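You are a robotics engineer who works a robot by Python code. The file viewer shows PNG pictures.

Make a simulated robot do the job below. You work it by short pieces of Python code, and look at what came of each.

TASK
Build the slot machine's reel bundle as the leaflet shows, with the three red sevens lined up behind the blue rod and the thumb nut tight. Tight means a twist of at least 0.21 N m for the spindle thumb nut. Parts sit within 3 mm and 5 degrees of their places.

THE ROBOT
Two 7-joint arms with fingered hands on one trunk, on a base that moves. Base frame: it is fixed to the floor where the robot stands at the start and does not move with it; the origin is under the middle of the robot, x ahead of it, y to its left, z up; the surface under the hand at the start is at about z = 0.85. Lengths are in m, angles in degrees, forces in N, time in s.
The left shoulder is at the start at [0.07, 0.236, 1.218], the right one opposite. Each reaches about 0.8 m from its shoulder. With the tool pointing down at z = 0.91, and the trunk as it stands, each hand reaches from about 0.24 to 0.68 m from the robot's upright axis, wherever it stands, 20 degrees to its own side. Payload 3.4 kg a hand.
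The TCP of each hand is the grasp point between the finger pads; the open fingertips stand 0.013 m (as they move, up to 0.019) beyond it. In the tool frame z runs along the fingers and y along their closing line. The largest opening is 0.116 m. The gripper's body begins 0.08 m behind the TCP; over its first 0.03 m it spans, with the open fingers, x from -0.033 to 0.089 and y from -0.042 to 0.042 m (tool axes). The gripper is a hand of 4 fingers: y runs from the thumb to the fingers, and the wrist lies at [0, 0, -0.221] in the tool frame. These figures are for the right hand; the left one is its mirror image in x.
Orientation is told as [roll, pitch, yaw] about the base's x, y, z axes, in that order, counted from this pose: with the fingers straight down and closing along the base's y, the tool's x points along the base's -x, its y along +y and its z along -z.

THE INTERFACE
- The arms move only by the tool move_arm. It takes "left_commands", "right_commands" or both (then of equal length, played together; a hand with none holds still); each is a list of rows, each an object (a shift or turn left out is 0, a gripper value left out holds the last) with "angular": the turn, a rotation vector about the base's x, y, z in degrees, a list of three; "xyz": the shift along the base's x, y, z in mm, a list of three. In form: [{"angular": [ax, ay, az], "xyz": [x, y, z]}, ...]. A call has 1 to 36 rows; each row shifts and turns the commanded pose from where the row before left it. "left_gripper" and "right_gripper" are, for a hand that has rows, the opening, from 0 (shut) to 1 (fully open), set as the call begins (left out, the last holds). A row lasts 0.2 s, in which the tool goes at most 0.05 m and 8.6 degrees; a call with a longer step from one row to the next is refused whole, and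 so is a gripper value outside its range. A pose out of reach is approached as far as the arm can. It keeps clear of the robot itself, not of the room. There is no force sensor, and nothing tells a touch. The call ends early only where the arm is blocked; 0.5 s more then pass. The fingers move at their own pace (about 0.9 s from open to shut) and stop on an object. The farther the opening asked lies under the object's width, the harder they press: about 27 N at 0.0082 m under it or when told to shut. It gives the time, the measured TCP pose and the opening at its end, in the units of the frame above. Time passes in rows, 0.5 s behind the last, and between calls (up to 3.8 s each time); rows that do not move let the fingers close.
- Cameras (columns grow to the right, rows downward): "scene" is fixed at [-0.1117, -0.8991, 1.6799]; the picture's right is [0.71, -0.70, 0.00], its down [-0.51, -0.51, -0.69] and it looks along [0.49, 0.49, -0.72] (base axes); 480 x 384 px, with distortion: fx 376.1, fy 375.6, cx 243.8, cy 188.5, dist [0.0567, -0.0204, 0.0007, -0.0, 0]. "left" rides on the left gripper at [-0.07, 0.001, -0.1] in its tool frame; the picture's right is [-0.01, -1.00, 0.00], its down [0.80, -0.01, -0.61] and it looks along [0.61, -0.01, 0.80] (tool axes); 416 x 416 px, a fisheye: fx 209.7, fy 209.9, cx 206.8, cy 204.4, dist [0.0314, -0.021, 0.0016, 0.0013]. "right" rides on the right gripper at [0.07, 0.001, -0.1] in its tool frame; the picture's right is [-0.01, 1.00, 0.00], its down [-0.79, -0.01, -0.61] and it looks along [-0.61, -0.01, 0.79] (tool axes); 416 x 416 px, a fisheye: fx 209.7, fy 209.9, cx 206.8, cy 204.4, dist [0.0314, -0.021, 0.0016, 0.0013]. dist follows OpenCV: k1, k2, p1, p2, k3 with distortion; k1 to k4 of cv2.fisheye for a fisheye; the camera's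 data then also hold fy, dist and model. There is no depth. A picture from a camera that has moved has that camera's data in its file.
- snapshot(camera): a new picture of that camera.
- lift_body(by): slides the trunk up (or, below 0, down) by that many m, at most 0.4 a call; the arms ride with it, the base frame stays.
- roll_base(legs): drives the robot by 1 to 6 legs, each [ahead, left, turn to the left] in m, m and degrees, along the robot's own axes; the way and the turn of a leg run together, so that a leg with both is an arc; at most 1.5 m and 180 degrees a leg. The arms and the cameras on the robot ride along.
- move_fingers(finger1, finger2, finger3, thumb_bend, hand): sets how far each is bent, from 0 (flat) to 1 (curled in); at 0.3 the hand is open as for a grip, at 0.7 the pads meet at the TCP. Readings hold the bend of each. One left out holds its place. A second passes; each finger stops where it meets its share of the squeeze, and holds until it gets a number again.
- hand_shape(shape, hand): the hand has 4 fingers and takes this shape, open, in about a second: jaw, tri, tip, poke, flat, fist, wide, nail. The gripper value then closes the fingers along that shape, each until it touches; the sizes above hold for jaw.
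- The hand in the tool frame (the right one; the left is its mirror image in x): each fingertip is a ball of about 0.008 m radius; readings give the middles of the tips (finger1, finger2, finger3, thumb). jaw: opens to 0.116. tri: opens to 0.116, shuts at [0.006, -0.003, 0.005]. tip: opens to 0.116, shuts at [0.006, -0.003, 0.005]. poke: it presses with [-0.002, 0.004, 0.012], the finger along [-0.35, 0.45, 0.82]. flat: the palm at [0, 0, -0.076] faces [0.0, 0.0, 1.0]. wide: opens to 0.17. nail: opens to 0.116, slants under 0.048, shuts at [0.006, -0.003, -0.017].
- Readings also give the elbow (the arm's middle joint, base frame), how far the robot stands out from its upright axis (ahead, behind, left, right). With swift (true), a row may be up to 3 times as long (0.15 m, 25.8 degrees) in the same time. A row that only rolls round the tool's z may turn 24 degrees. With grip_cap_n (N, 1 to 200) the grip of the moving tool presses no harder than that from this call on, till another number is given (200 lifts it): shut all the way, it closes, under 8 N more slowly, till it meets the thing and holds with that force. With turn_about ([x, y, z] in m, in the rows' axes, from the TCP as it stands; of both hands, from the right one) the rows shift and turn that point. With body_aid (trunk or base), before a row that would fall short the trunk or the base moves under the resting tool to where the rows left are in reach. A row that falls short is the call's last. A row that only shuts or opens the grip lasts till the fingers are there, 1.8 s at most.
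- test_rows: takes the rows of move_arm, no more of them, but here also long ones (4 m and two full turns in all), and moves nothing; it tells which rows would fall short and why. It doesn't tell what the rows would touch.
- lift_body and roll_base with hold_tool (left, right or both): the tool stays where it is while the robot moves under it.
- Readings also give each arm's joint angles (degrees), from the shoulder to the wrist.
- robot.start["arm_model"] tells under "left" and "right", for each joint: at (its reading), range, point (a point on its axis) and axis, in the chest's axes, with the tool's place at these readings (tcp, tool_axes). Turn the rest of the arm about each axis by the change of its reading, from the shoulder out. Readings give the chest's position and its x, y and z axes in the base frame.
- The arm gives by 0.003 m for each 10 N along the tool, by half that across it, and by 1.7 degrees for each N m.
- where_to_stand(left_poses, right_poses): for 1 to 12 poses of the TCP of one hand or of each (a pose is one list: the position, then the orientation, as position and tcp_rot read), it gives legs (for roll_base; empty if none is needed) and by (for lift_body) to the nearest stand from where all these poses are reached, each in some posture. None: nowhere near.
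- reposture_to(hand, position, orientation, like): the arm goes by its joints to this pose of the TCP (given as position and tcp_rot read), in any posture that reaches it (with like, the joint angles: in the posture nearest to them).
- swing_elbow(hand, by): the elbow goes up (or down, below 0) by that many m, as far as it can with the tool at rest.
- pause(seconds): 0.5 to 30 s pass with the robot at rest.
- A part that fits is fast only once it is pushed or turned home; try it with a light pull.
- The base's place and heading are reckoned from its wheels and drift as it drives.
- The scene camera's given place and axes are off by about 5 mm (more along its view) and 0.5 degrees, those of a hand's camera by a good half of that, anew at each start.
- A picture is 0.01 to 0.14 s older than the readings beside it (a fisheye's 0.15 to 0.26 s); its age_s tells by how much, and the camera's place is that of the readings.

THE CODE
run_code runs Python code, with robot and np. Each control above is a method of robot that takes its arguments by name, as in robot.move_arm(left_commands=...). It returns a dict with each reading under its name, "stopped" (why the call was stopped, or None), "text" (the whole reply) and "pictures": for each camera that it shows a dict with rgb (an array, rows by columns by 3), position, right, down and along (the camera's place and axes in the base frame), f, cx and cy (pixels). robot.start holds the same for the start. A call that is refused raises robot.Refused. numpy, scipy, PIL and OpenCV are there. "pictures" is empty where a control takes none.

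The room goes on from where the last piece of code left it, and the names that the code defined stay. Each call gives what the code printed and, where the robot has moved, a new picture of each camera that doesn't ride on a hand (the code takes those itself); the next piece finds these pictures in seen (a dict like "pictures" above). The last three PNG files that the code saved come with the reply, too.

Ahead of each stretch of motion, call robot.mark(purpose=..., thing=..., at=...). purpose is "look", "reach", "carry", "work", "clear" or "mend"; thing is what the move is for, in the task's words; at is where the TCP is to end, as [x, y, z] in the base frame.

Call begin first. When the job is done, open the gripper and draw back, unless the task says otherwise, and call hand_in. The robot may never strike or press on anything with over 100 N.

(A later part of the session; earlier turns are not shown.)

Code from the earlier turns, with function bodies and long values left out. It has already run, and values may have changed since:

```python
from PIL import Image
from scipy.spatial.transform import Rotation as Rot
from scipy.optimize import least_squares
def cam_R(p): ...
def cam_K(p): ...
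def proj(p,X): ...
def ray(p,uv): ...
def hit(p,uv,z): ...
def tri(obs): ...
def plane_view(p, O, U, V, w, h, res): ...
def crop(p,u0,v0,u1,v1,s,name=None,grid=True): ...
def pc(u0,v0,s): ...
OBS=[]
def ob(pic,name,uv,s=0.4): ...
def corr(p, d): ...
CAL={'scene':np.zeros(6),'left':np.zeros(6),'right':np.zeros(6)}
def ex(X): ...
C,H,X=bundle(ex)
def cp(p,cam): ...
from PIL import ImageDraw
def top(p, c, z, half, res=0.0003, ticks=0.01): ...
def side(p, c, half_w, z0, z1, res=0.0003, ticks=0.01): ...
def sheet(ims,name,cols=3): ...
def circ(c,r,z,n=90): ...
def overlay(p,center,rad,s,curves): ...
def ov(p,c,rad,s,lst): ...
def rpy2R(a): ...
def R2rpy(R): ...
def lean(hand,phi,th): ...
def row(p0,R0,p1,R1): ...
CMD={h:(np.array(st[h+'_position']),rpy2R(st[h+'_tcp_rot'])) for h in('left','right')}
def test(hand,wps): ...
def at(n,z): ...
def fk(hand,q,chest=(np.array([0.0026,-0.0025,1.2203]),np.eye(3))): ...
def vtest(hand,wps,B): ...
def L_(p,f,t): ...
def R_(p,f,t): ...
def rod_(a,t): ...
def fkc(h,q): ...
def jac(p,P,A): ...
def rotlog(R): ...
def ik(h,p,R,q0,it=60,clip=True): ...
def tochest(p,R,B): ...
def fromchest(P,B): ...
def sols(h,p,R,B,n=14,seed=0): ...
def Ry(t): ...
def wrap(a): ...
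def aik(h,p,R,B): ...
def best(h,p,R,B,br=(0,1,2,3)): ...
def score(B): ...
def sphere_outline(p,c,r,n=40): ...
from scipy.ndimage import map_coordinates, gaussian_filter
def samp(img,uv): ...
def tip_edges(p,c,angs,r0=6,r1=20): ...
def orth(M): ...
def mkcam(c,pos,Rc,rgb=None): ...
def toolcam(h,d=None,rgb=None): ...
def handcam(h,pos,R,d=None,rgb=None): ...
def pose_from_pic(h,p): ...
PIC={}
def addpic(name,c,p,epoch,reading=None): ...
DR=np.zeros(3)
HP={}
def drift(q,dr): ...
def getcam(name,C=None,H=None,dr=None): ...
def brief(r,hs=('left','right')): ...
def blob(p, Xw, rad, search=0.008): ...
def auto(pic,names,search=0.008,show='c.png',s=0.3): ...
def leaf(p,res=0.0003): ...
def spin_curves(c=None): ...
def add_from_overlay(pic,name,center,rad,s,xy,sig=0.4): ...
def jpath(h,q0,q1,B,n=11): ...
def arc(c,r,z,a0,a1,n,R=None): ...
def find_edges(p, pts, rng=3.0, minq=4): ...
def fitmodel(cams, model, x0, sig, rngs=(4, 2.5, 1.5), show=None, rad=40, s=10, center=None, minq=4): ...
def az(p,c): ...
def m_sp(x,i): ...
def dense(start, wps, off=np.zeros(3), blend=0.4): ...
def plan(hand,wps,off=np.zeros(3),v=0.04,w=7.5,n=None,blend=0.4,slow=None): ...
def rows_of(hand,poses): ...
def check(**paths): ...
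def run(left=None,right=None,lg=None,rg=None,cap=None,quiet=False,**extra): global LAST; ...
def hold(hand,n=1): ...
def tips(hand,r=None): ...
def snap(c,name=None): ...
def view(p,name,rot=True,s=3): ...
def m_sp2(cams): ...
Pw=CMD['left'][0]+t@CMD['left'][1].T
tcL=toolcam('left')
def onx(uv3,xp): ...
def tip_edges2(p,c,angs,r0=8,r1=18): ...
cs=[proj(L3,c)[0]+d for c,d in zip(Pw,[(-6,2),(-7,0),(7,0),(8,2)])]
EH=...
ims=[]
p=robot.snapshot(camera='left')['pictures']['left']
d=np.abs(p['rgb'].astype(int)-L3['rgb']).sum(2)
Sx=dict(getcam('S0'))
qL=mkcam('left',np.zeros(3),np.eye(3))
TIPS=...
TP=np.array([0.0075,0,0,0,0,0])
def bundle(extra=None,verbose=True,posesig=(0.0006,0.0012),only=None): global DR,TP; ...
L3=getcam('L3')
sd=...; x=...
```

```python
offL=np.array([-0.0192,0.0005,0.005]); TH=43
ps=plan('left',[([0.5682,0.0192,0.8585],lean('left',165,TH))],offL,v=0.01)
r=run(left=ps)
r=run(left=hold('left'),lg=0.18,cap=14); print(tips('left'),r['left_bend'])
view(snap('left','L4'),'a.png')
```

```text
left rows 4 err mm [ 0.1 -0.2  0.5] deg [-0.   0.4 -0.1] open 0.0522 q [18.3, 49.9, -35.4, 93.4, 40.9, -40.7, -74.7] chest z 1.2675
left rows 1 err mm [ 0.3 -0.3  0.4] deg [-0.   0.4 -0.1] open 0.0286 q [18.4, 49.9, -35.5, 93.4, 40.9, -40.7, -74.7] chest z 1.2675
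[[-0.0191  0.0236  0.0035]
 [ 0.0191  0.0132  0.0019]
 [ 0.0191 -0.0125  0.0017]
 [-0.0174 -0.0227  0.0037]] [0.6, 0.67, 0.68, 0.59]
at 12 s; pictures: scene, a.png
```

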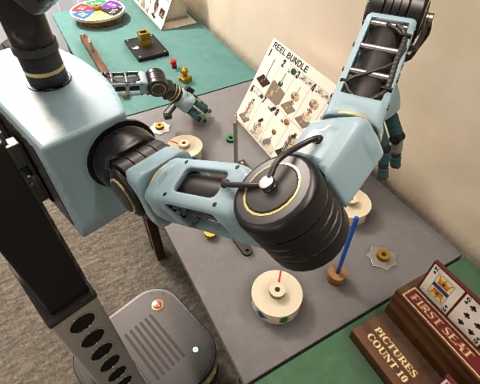

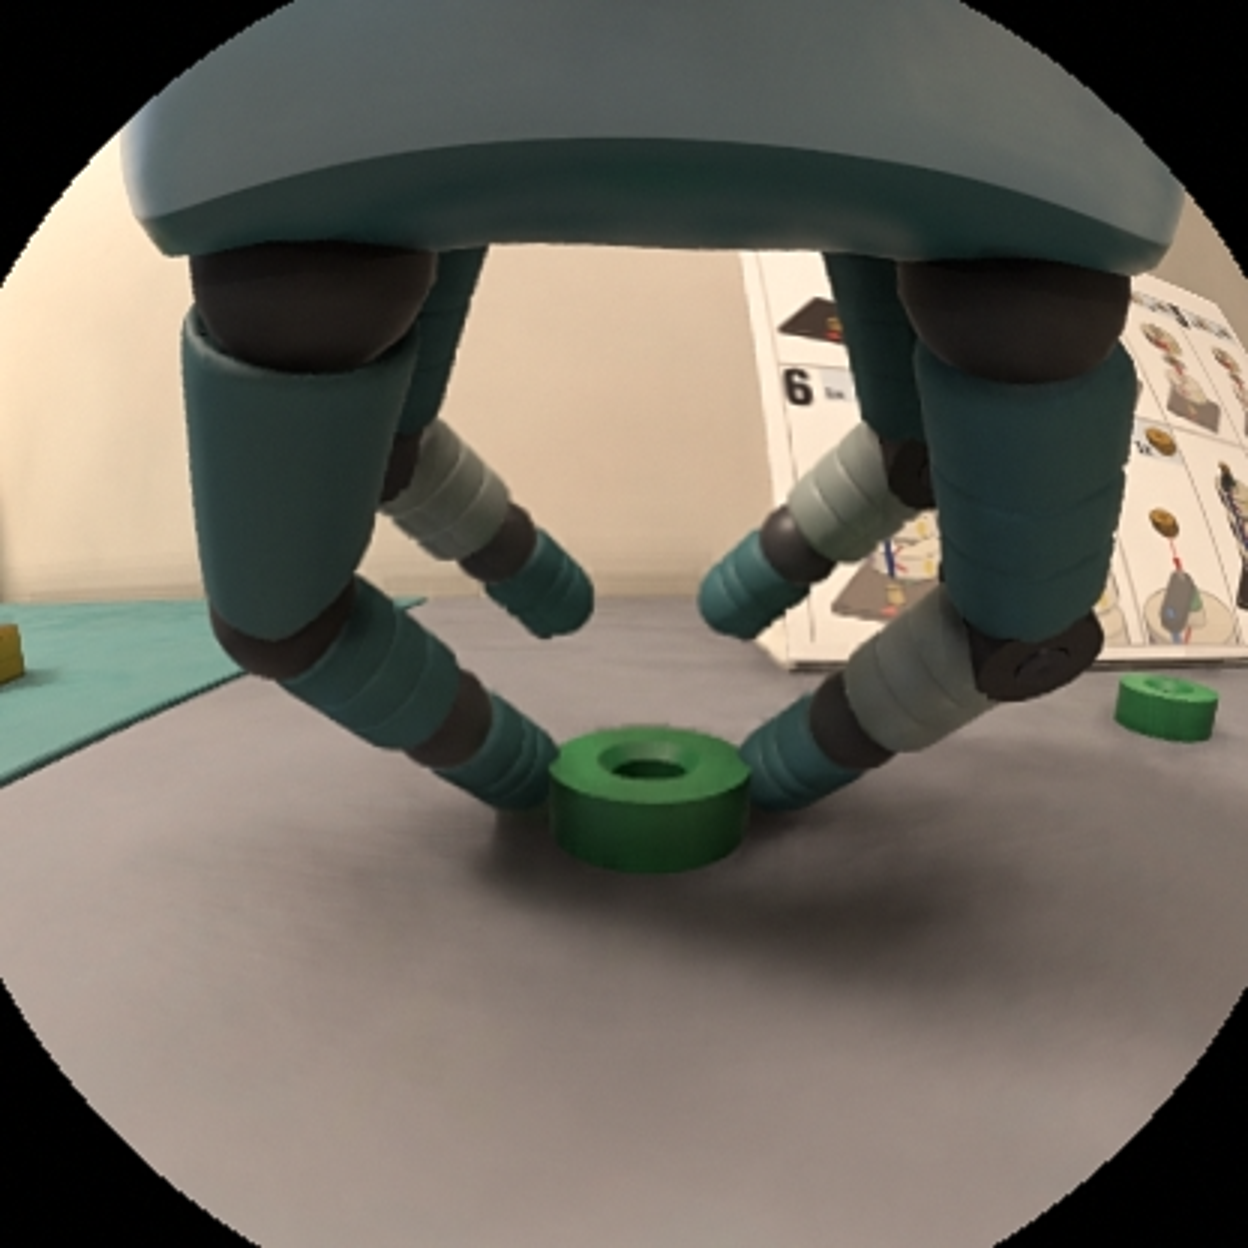

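```python
L4=getcam('L4')
def m_held(cams,R_,h_):
    def f(x,i):
        c=x[:3]; a=az(cams[i],c); Rt=Rot.from_rotvec([x[3],x[4],0]).as_matrix()
        return [arc(c,R_,0,a-75,a+75,30,Rt),arc(c,R_,0,a+125,a+235,24,Rt),arc(c,R_,-h_,a-70,a+70,25,Rt)]
    return f
x,sd,_=fitmodel([L4],m_held([L4],0.0172,0.012),[0.5682,0.0192,0.8615,0,0],[.005,.005,.003,.1,.1],rngs=(5,3,1.5),show='b.png',rad=44,s=9); print(x,sd)
def intool(pic,Xw):
    k=PIC[pic]; e=HP.get(pic,np.zeros(6)); R=Rot.from_rotvec(e[3:]).as_matrix()@k['R']; return R.T@(np.array(Xw)-k['pos']-e[:3])
held=intool('L4',x[:3]); print('top centre in tool',held)
SPT=X['tip'].copy()
RS=lean('left',138,TH)
robot.mark(purpose='carry',thing='green spacer',at=[float(v) for v in np.array([SPT[0],SPT[1],0.871])-RS@held])
c0=CMD['left'][0]+CMD['left'][1]@held
ps=plan('left',[(c0+[0,0,0.05],CMD['left'][1]),([0.47,-0.19,1.15],lean('left',145,TH)),([SPT[0],SPT[1],SPT[2]+0.012+0.012],RS)],held,v=0.045,slow=((0.008,0.008),(0.0,0.012)))
down=[([SPT[0],SPT[1],z]-RS@held,RS) for z in np.linspace(1.1,0.871,8)]
print(len(ps),check(left=ps+down))
```

```text
[ 0.5684  0.0195  0.8615 -0.0001 -0.0117] [0.0003 0.0001 0.0001 0.0045 0.0032]
top centre in tool [-0.0176  0.0004  0.0028]
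16 every row is in reach
at 12 s; pictures: scene, b.png
```

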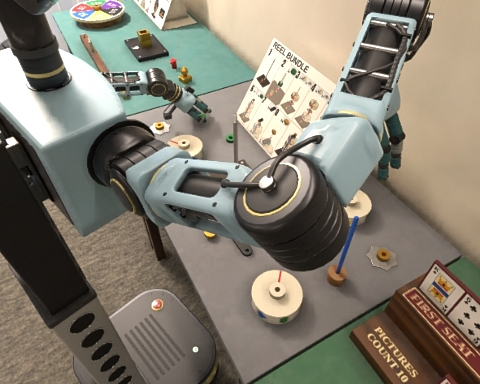

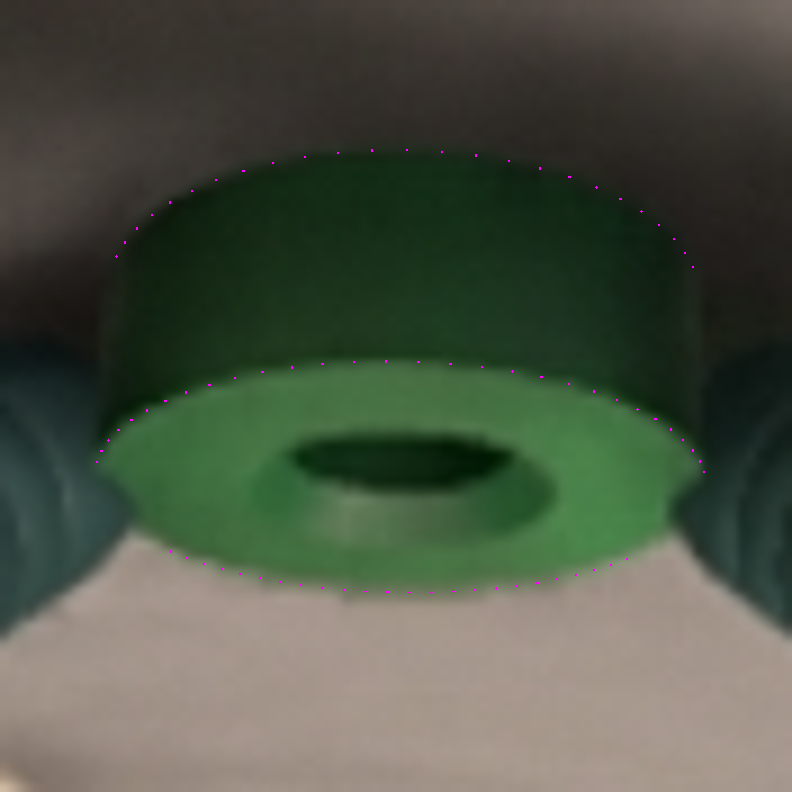

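```python
r=run(left=ps); print(tips('left'))
view(snap('left','L5'),'a.png'); view(snap('right','R5'),'b.png')
```

```text
left rows 16 err mm [ 0.7 -1.5  1.2] deg [0.3 0.2 0.3] open 0.0253 q [57.0, 18.7, -53.0, 125.4, 43.5, -94.9, -52.2] chest z 1.2699
[[-0.0191  0.0223  0.0049]
 [ 0.0185  0.0122  0.0019]
 [ 0.018  -0.0105  0.0011]
 [-0.018  -0.0219  0.005 ]]
at 16 s; pictures: scene, a.png, b.png
```

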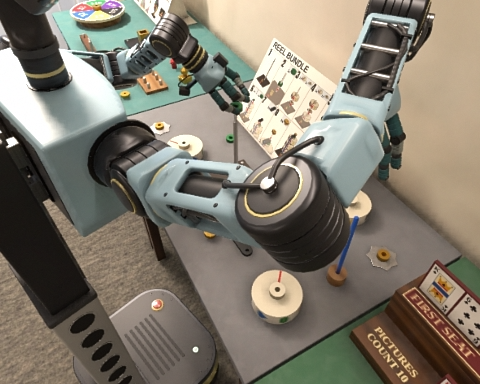

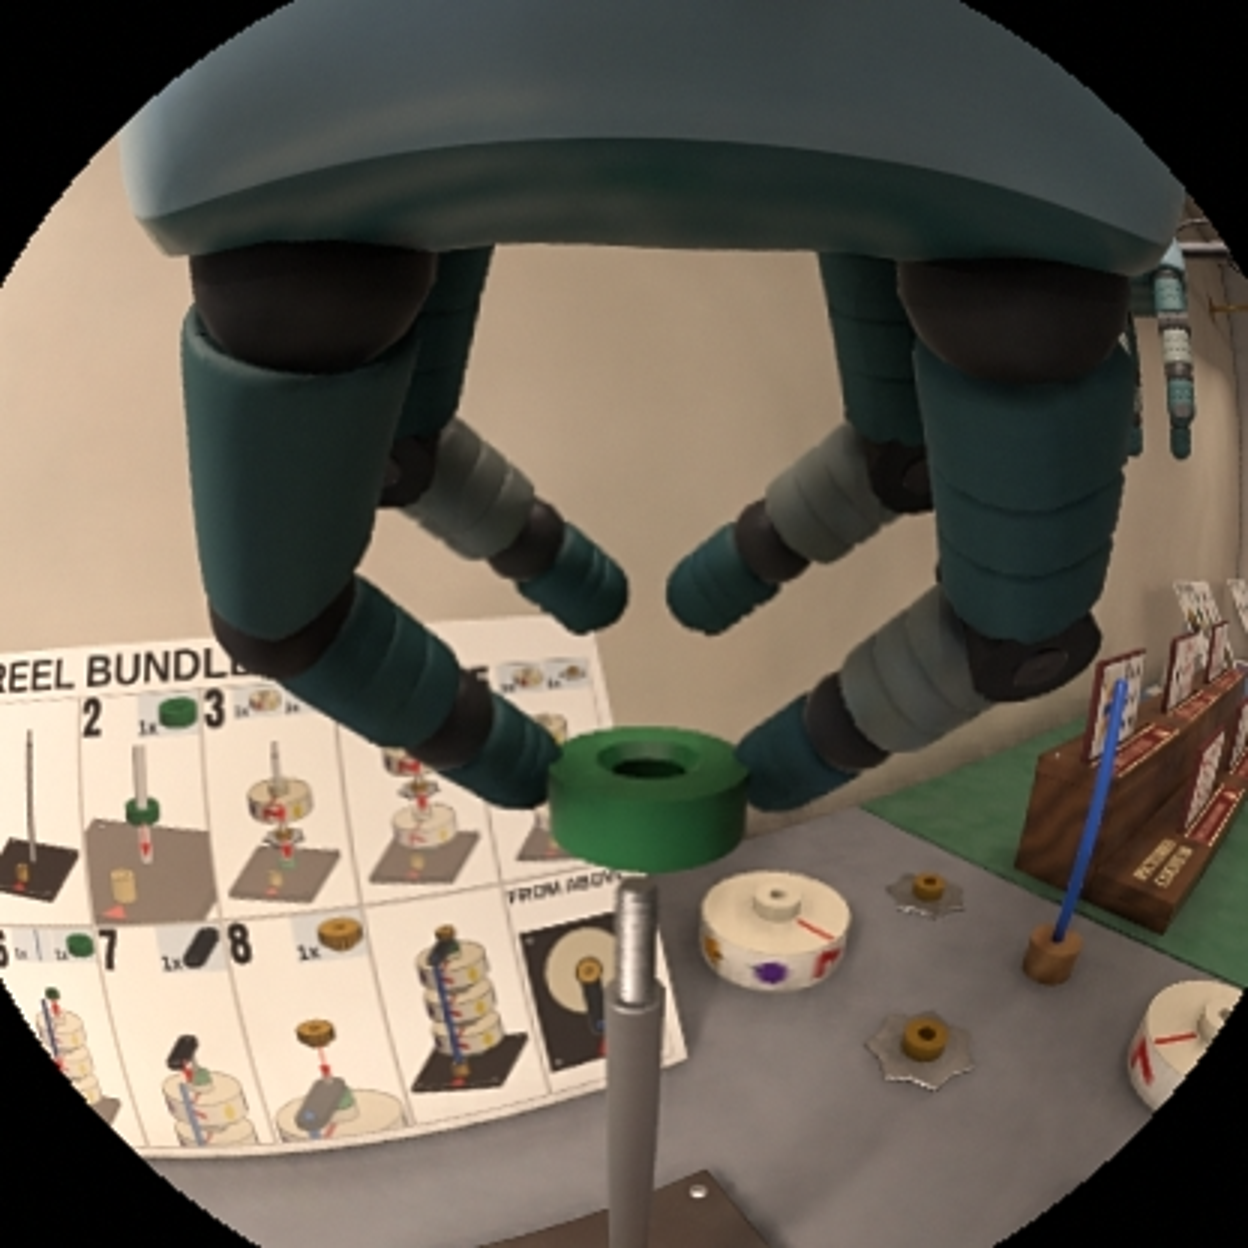

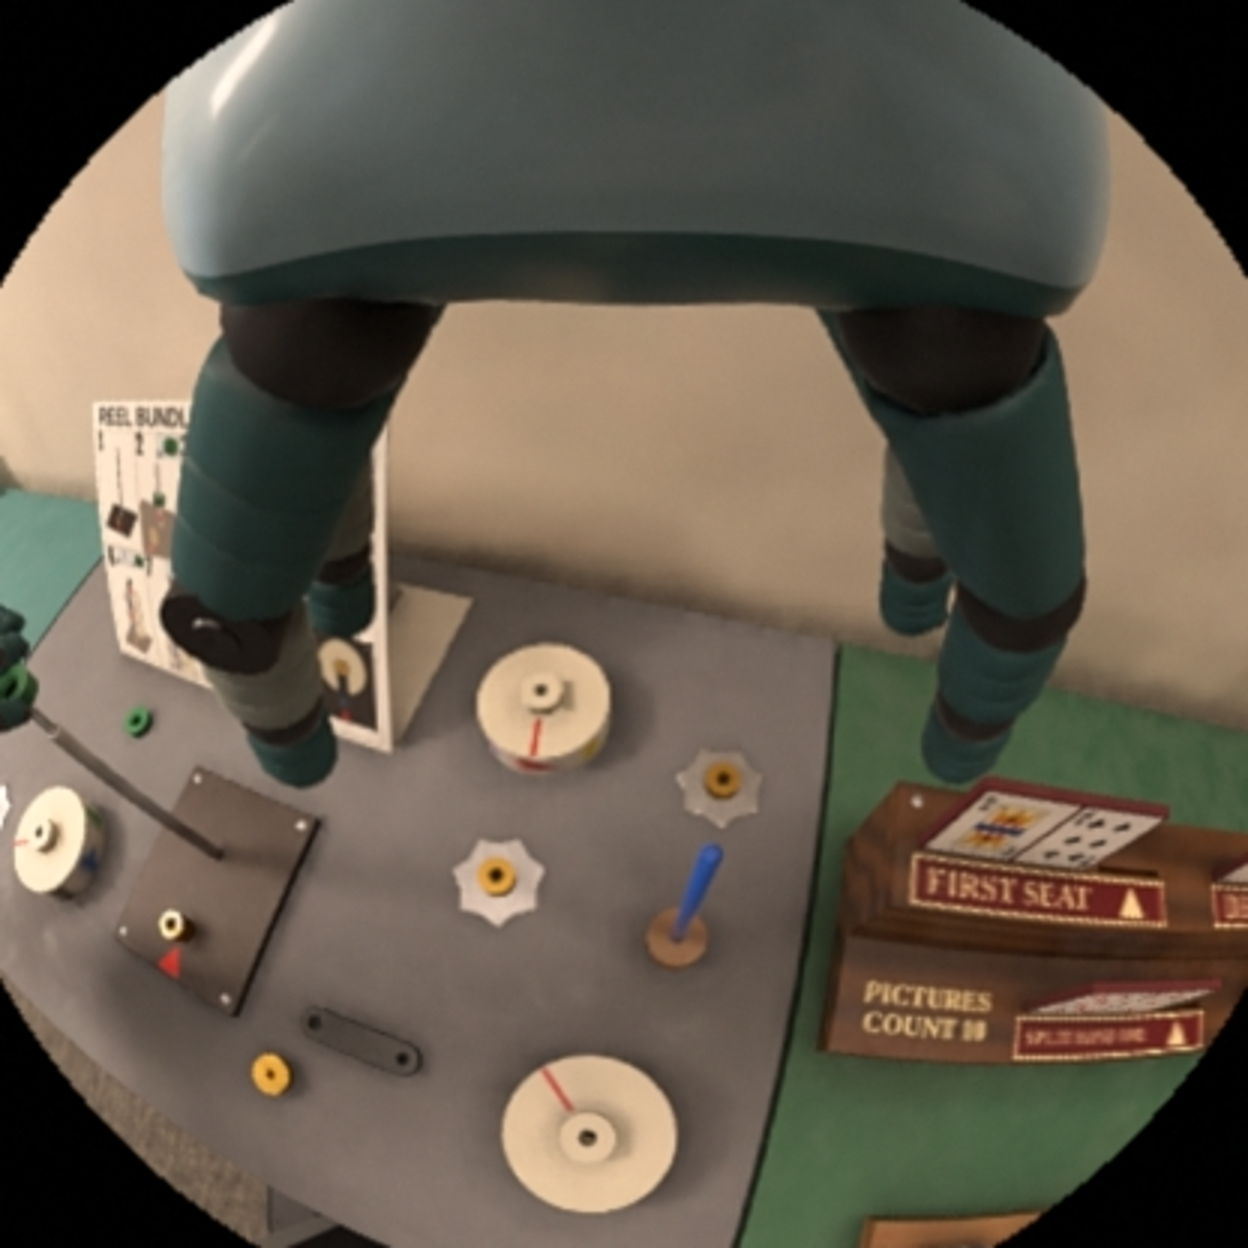

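```python
L5=getcam('L5')
def vline(p,c,r,z0,z1,side,n=14):
    v=np.array(c[:2])-p['position'][:2]; d=np.linalg.norm(v); v/=d; t=np.array([-v[1],v[0]])*side
    q=np.array(c[:2])-v*r*r/d+t*r*np.sqrt(1-r*r/d/d)
    return np.stack([np.full(n,q[0]),np.full(n,q[1]),np.linspace(z0,z1,n)],1)
def m_spindle(cams,zlow=0.95,top=True):
    def f(x,i):
        p=cams[i]; c=[x[0],x[1],0]; a=az(p,c); out=[]
        for sd_ in(1,-1):
            out.append(vline(p,c,x[3],zlow,x[2]-0.035,sd_,30))
            if top: out.append(vline(p,c,x[4],x[2]-0.024,x[2]-0.004,sd_,10))
        if top: out.append(arc(c,x[4]-0.0003,x[2],a+130,a+230,8)); out.append(arc(c,x[3],x[5],a-60,a+60,8))
        return out
    return f
xs,sd,ims=fitmodel([L5],m_spindle([L5],1.02),[SPT[0],SPT[1],SPT[2],0.006,0.004,1.080],[.001,.001,.002,.0005,.0005,.003],rngs=(4,2.5,1.5),rad=70,s=7); print(xs,sd)
c1=CMD['left'][0]+CMD['left'][1]@held
x,sd,ims2=fitmodel([L5],m_held([L5],0.0172,0.012),list(c1)+[0,0],[.005,.005,.003,.1,.1],rngs=(5,3,1.5),rad=44,s=9); print(x,sd,intool('L5',x[:3]))
sheet(ims+ims2,'a.png',2)
crop(L5,255,100,345,195,14,None,False).rotate(180).save('b.png')
auto('L5',['sFR'],0.006,None)
print(proj(L5,X['sFR']),[o for o in OBS if o[0]=='L5'])
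```

```text
[ 0.4305 -0.3097  1.1122  0.0061  0.0024  1.0781] [0.0014 0.0013 0.0012 0.0001 0.0001 0.0019]
[ 0.4303 -0.3122  1.1349 -0.0008 -0.0068] [0.0002 0.0002 0.0001 0.0039 0.0035] [-0.0175  0.0002  0.0028]
[[181.1276  18.6423]] [('L5', 'sFR', array([182.7204,  17.5886]), 0.3)]
at 16 s; pictures: a.png, b.png
```

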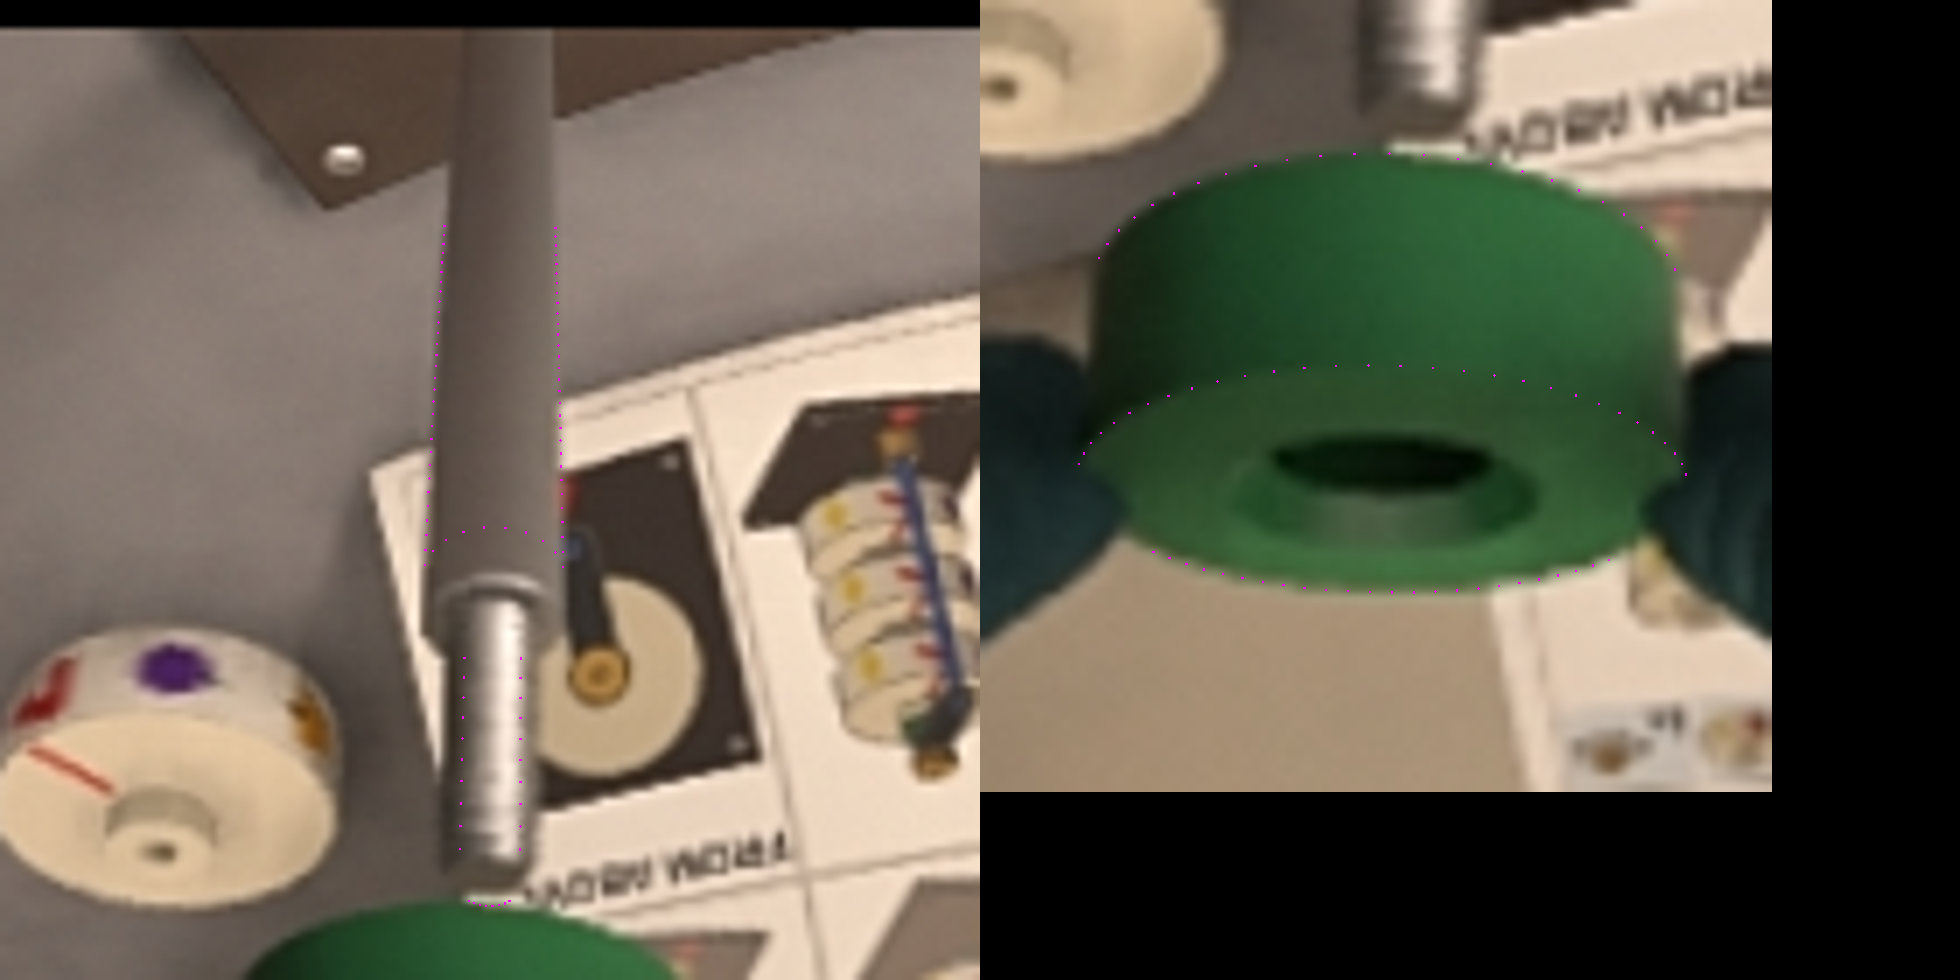

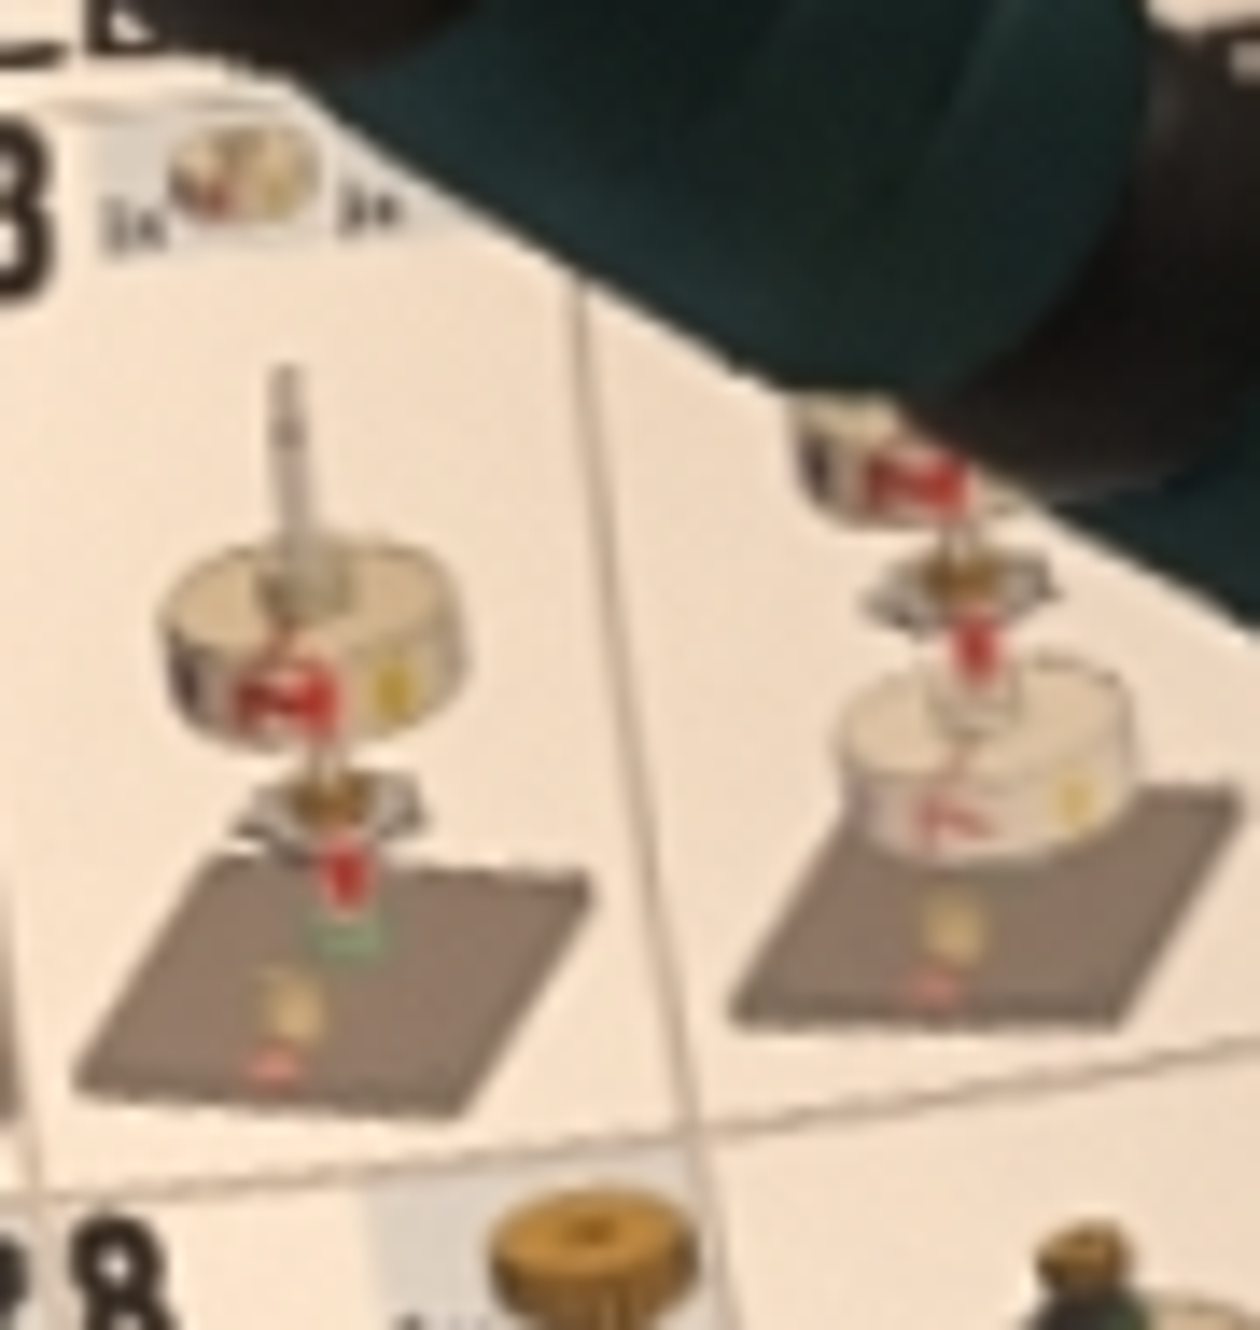

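```python
def scene_now():
    q=dict(getcam('S0')); q['rgb']=robot.snapshot(camera='scene')['pictures']['scene']['rgb']; return q
Sx=scene_now(); R5=getcam('R5')
def spc(c,R_,h_): return [circ(c,R_,c[2],36),circ(c,R_,c[2]-h_,36),circ(c,0.007,c[2],14)]
def spin(p,c,z0=0.95): return [vline(p,c,0.006,z0,1.082,s_,30) for s_ in(1,-1)]+[vline(p,c,0.004,1.086,SPT[2],s_,8) for s_ in(1,-1)]
sheet([overlay(p,[SPT[0],SPT[1],1.11],22,18,spc(x[:3],0.0172,0.012)+spin(p,SPT)) for p in(Sx,R5)],'a.png',2)
sheet([side(p,SPT,0.035,1.06,1.16,0.00015) for p in(Sx,R5,L5)],'b.png',3)
```

```text
at 16 s; pictures: a.png, b.png
```

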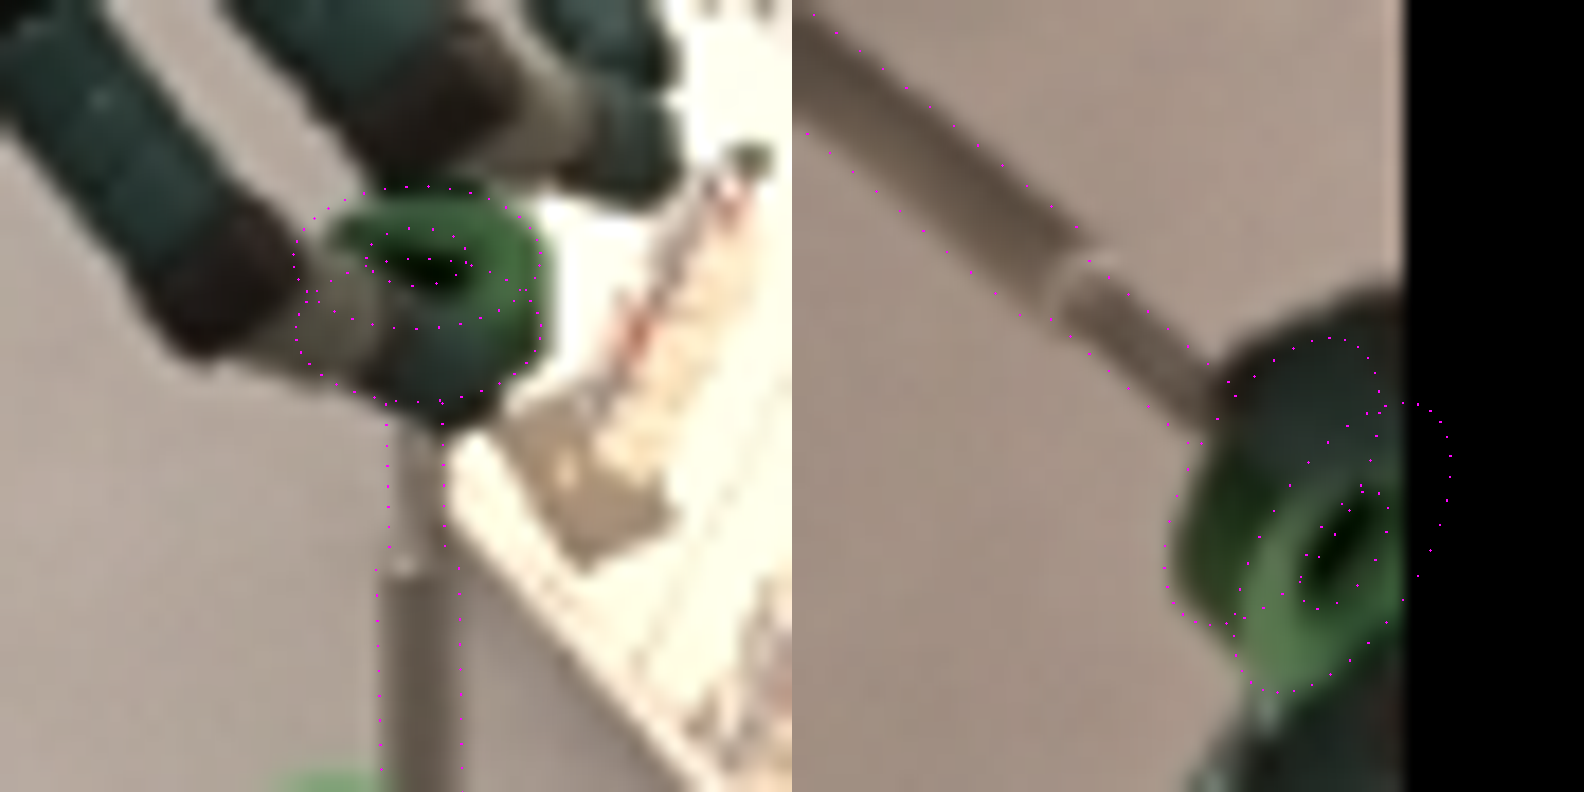

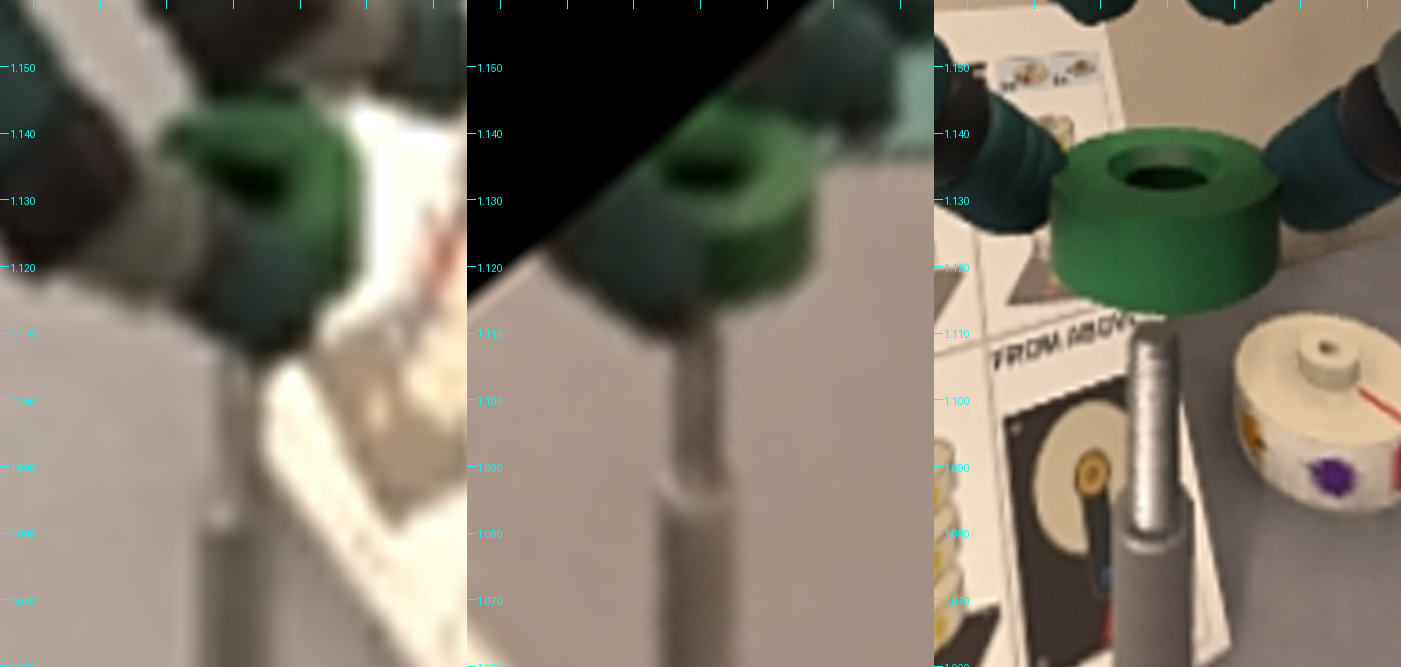

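```python
aim=np.array([SPT[0],SPT[1]+0.0022])
ps=plan('left',[([aim[0],aim[1],1.126],RS,0.2),([aim[0],aim[1],1.035],RS)],held,v=0.014)
r=run(left=ps); print(tips('left'))
view(snap('left','L6'),'a.png'); L6=getcam('L6')
c1=CMD['left'][0]+CMD['left'][1]@held
x,sd,ims2=fitmodel([L6],m_held([L6],0.0172,0.012),list(c1)+[0,0],[.005,.005,.003,.1,.1],rngs=(5,3,1.5),rad=44,s=9); print(x,sd,intool('L6',x[:3]))
sheet([side(L6,x,0.035,0.98,1.08,0.00015),side(scene_now(),SPT,0.035,0.98,1.08,0.00015)]+ims2,'b.png',3)
```

```text
left rows 9 err mm [1.5 1.1 0.1] deg [0.3 0.2 0.3] open 0.025 q [44.6, 25.3, -61.1, 125.4, 31.2, -81.3, -53.9] chest z 1.2689
[[-0.0191  0.0223  0.0049]
 [ 0.0193  0.0104  0.0022]
 [ 0.018  -0.0105  0.0011]
 [-0.018  -0.0219  0.005 ]]
[ 0.4302 -0.3091  1.0353  0.0008 -0.0046] [0.0002 0.0002 0.0001 0.0038 0.0038] [-0.0175  0.0003  0.0027]
at 19 s; pictures: scene, a.png
```

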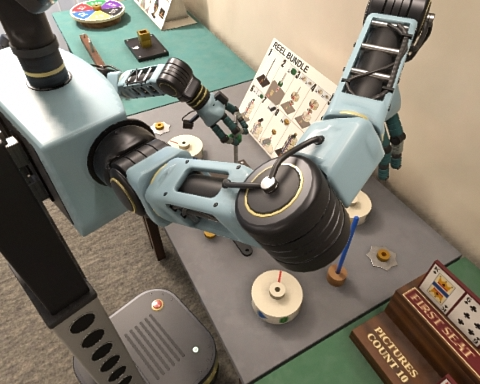

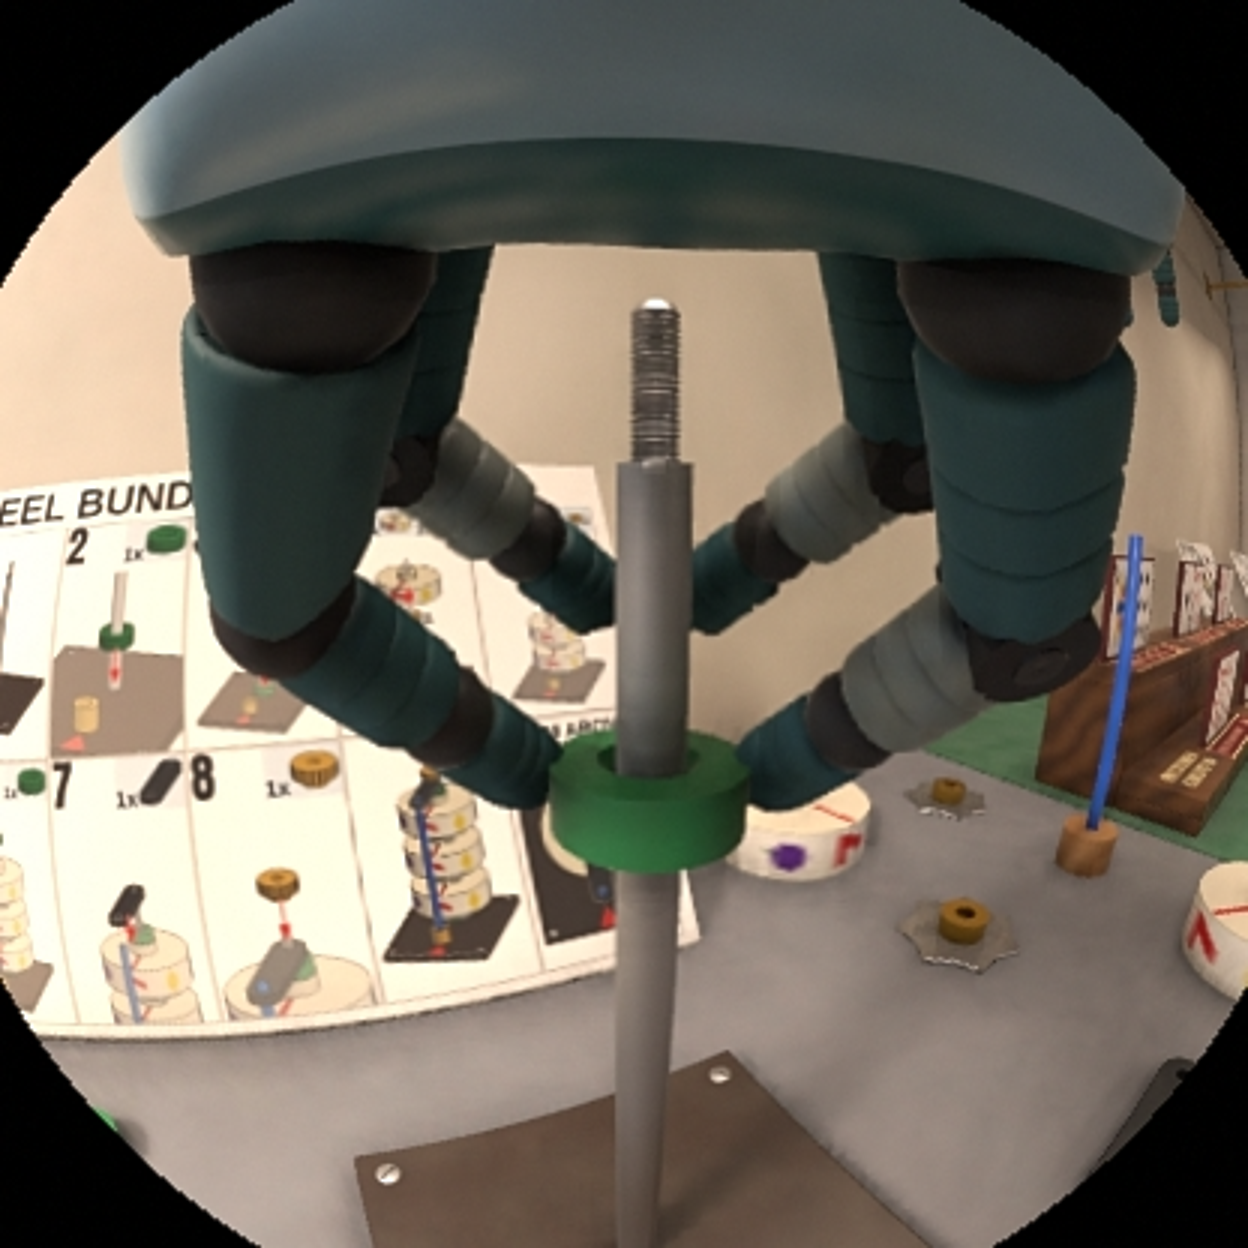

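```python
Sx=scene_now()
xs,sd,ims=fitmodel([L6],m_spindle([L6],0.93,False),[SPT[0],SPT[1]+0.002,1.035,0.006,0.004,1.080],[.001,.001,.0001,.0005,.0005,.003],rngs=(4,2.5,1.5),rad=70,s=7); print(xs,sd,x)
sheet([side(L6,x,0.04,1.0,1.125,0.00015),side(Sx,SPT,0.08,0.99,1.19,0.00025)],'c.png',2)
```

```text
[ 0.4303 -0.309   1.035   0.006   0.004   1.08  ] [0.0011 0.0011 0.0001 0.0001 0.0005 0.003 ] [ 0.4302 -0.3091  1.0353  0.0008 -0.0046]
at 19 s; pictures: c.png
```

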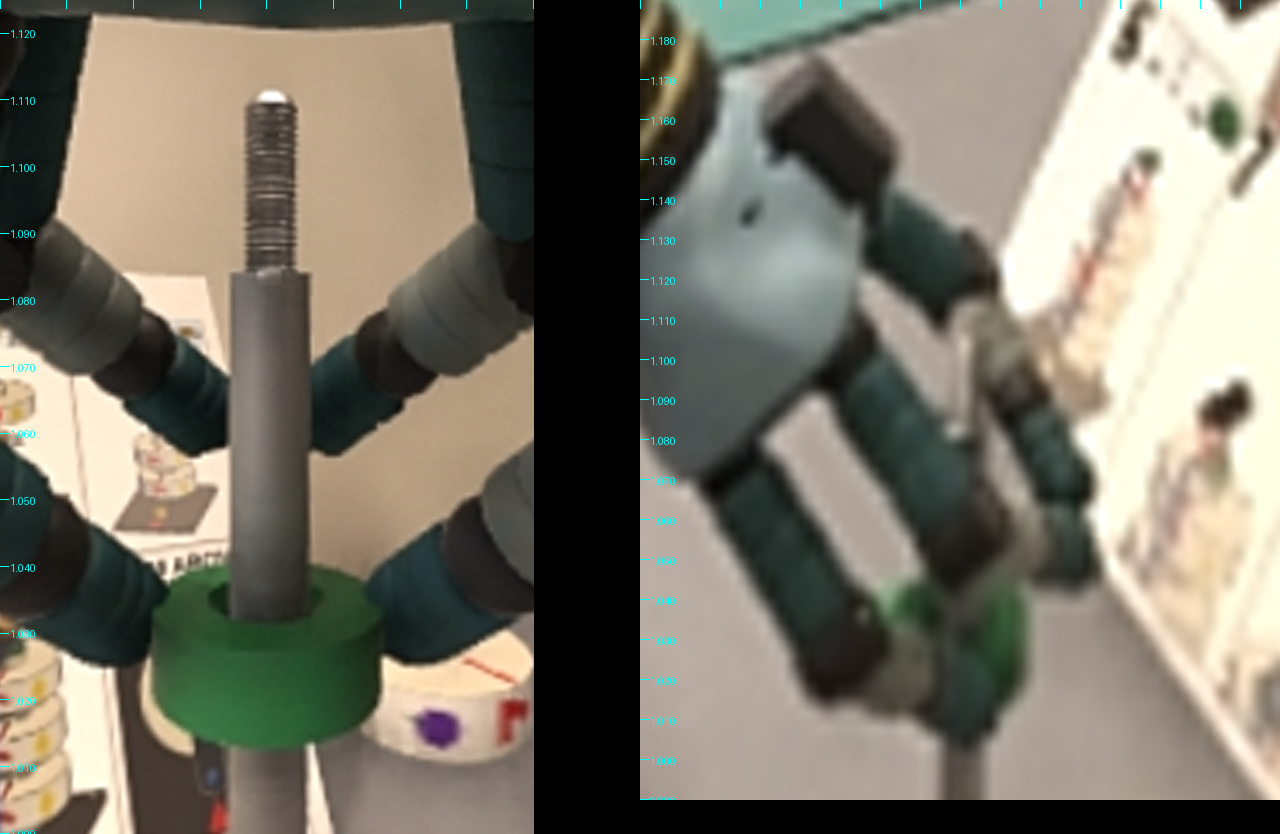

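```python
ps=plan('left',[([aim[0],aim[1],0.8725],RS)],held,v=0.025,slow=((0,0.02),(0.006,0.005)))
r=run(left=ps); print(tips('left'))
view(snap('left','L7'),'a.png'); L7=getcam('L7')
c1=CMD['left'][0]+CMD['left'][1]@held
x,sd,ims2=fitmodel([L7],m_held([L7],0.0172,0.012),list(c1)+[0,0],[.005,.005,.003,.1,.1],rngs=(5,3,1.5),rad=44,s=9); print(x,sd,intool('L7',x[:3]))
```

```text
left rows 10 err mm [ 0.5 -1.8  0.8] deg [0.3 0.2 0.2] open 0.0255 q [31.4, 27.5, -71.3, 109.3, 14.5, -56.7, -53.7] chest z 1.269
[[-0.0188  0.0217  0.0041]
 [ 0.0192  0.009   0.001 ]
 [ 0.0187 -0.0082  0.0008]
 [-0.0192 -0.0226  0.0039]]
[ 0.4297 -0.3098  0.873  -0.0042 -0.0054] [0.0002 0.0002 0.0001 0.0037 0.0036] [-0.0176  0.0002  0.0027]
at 21 s; pictures: scene, a.png
```

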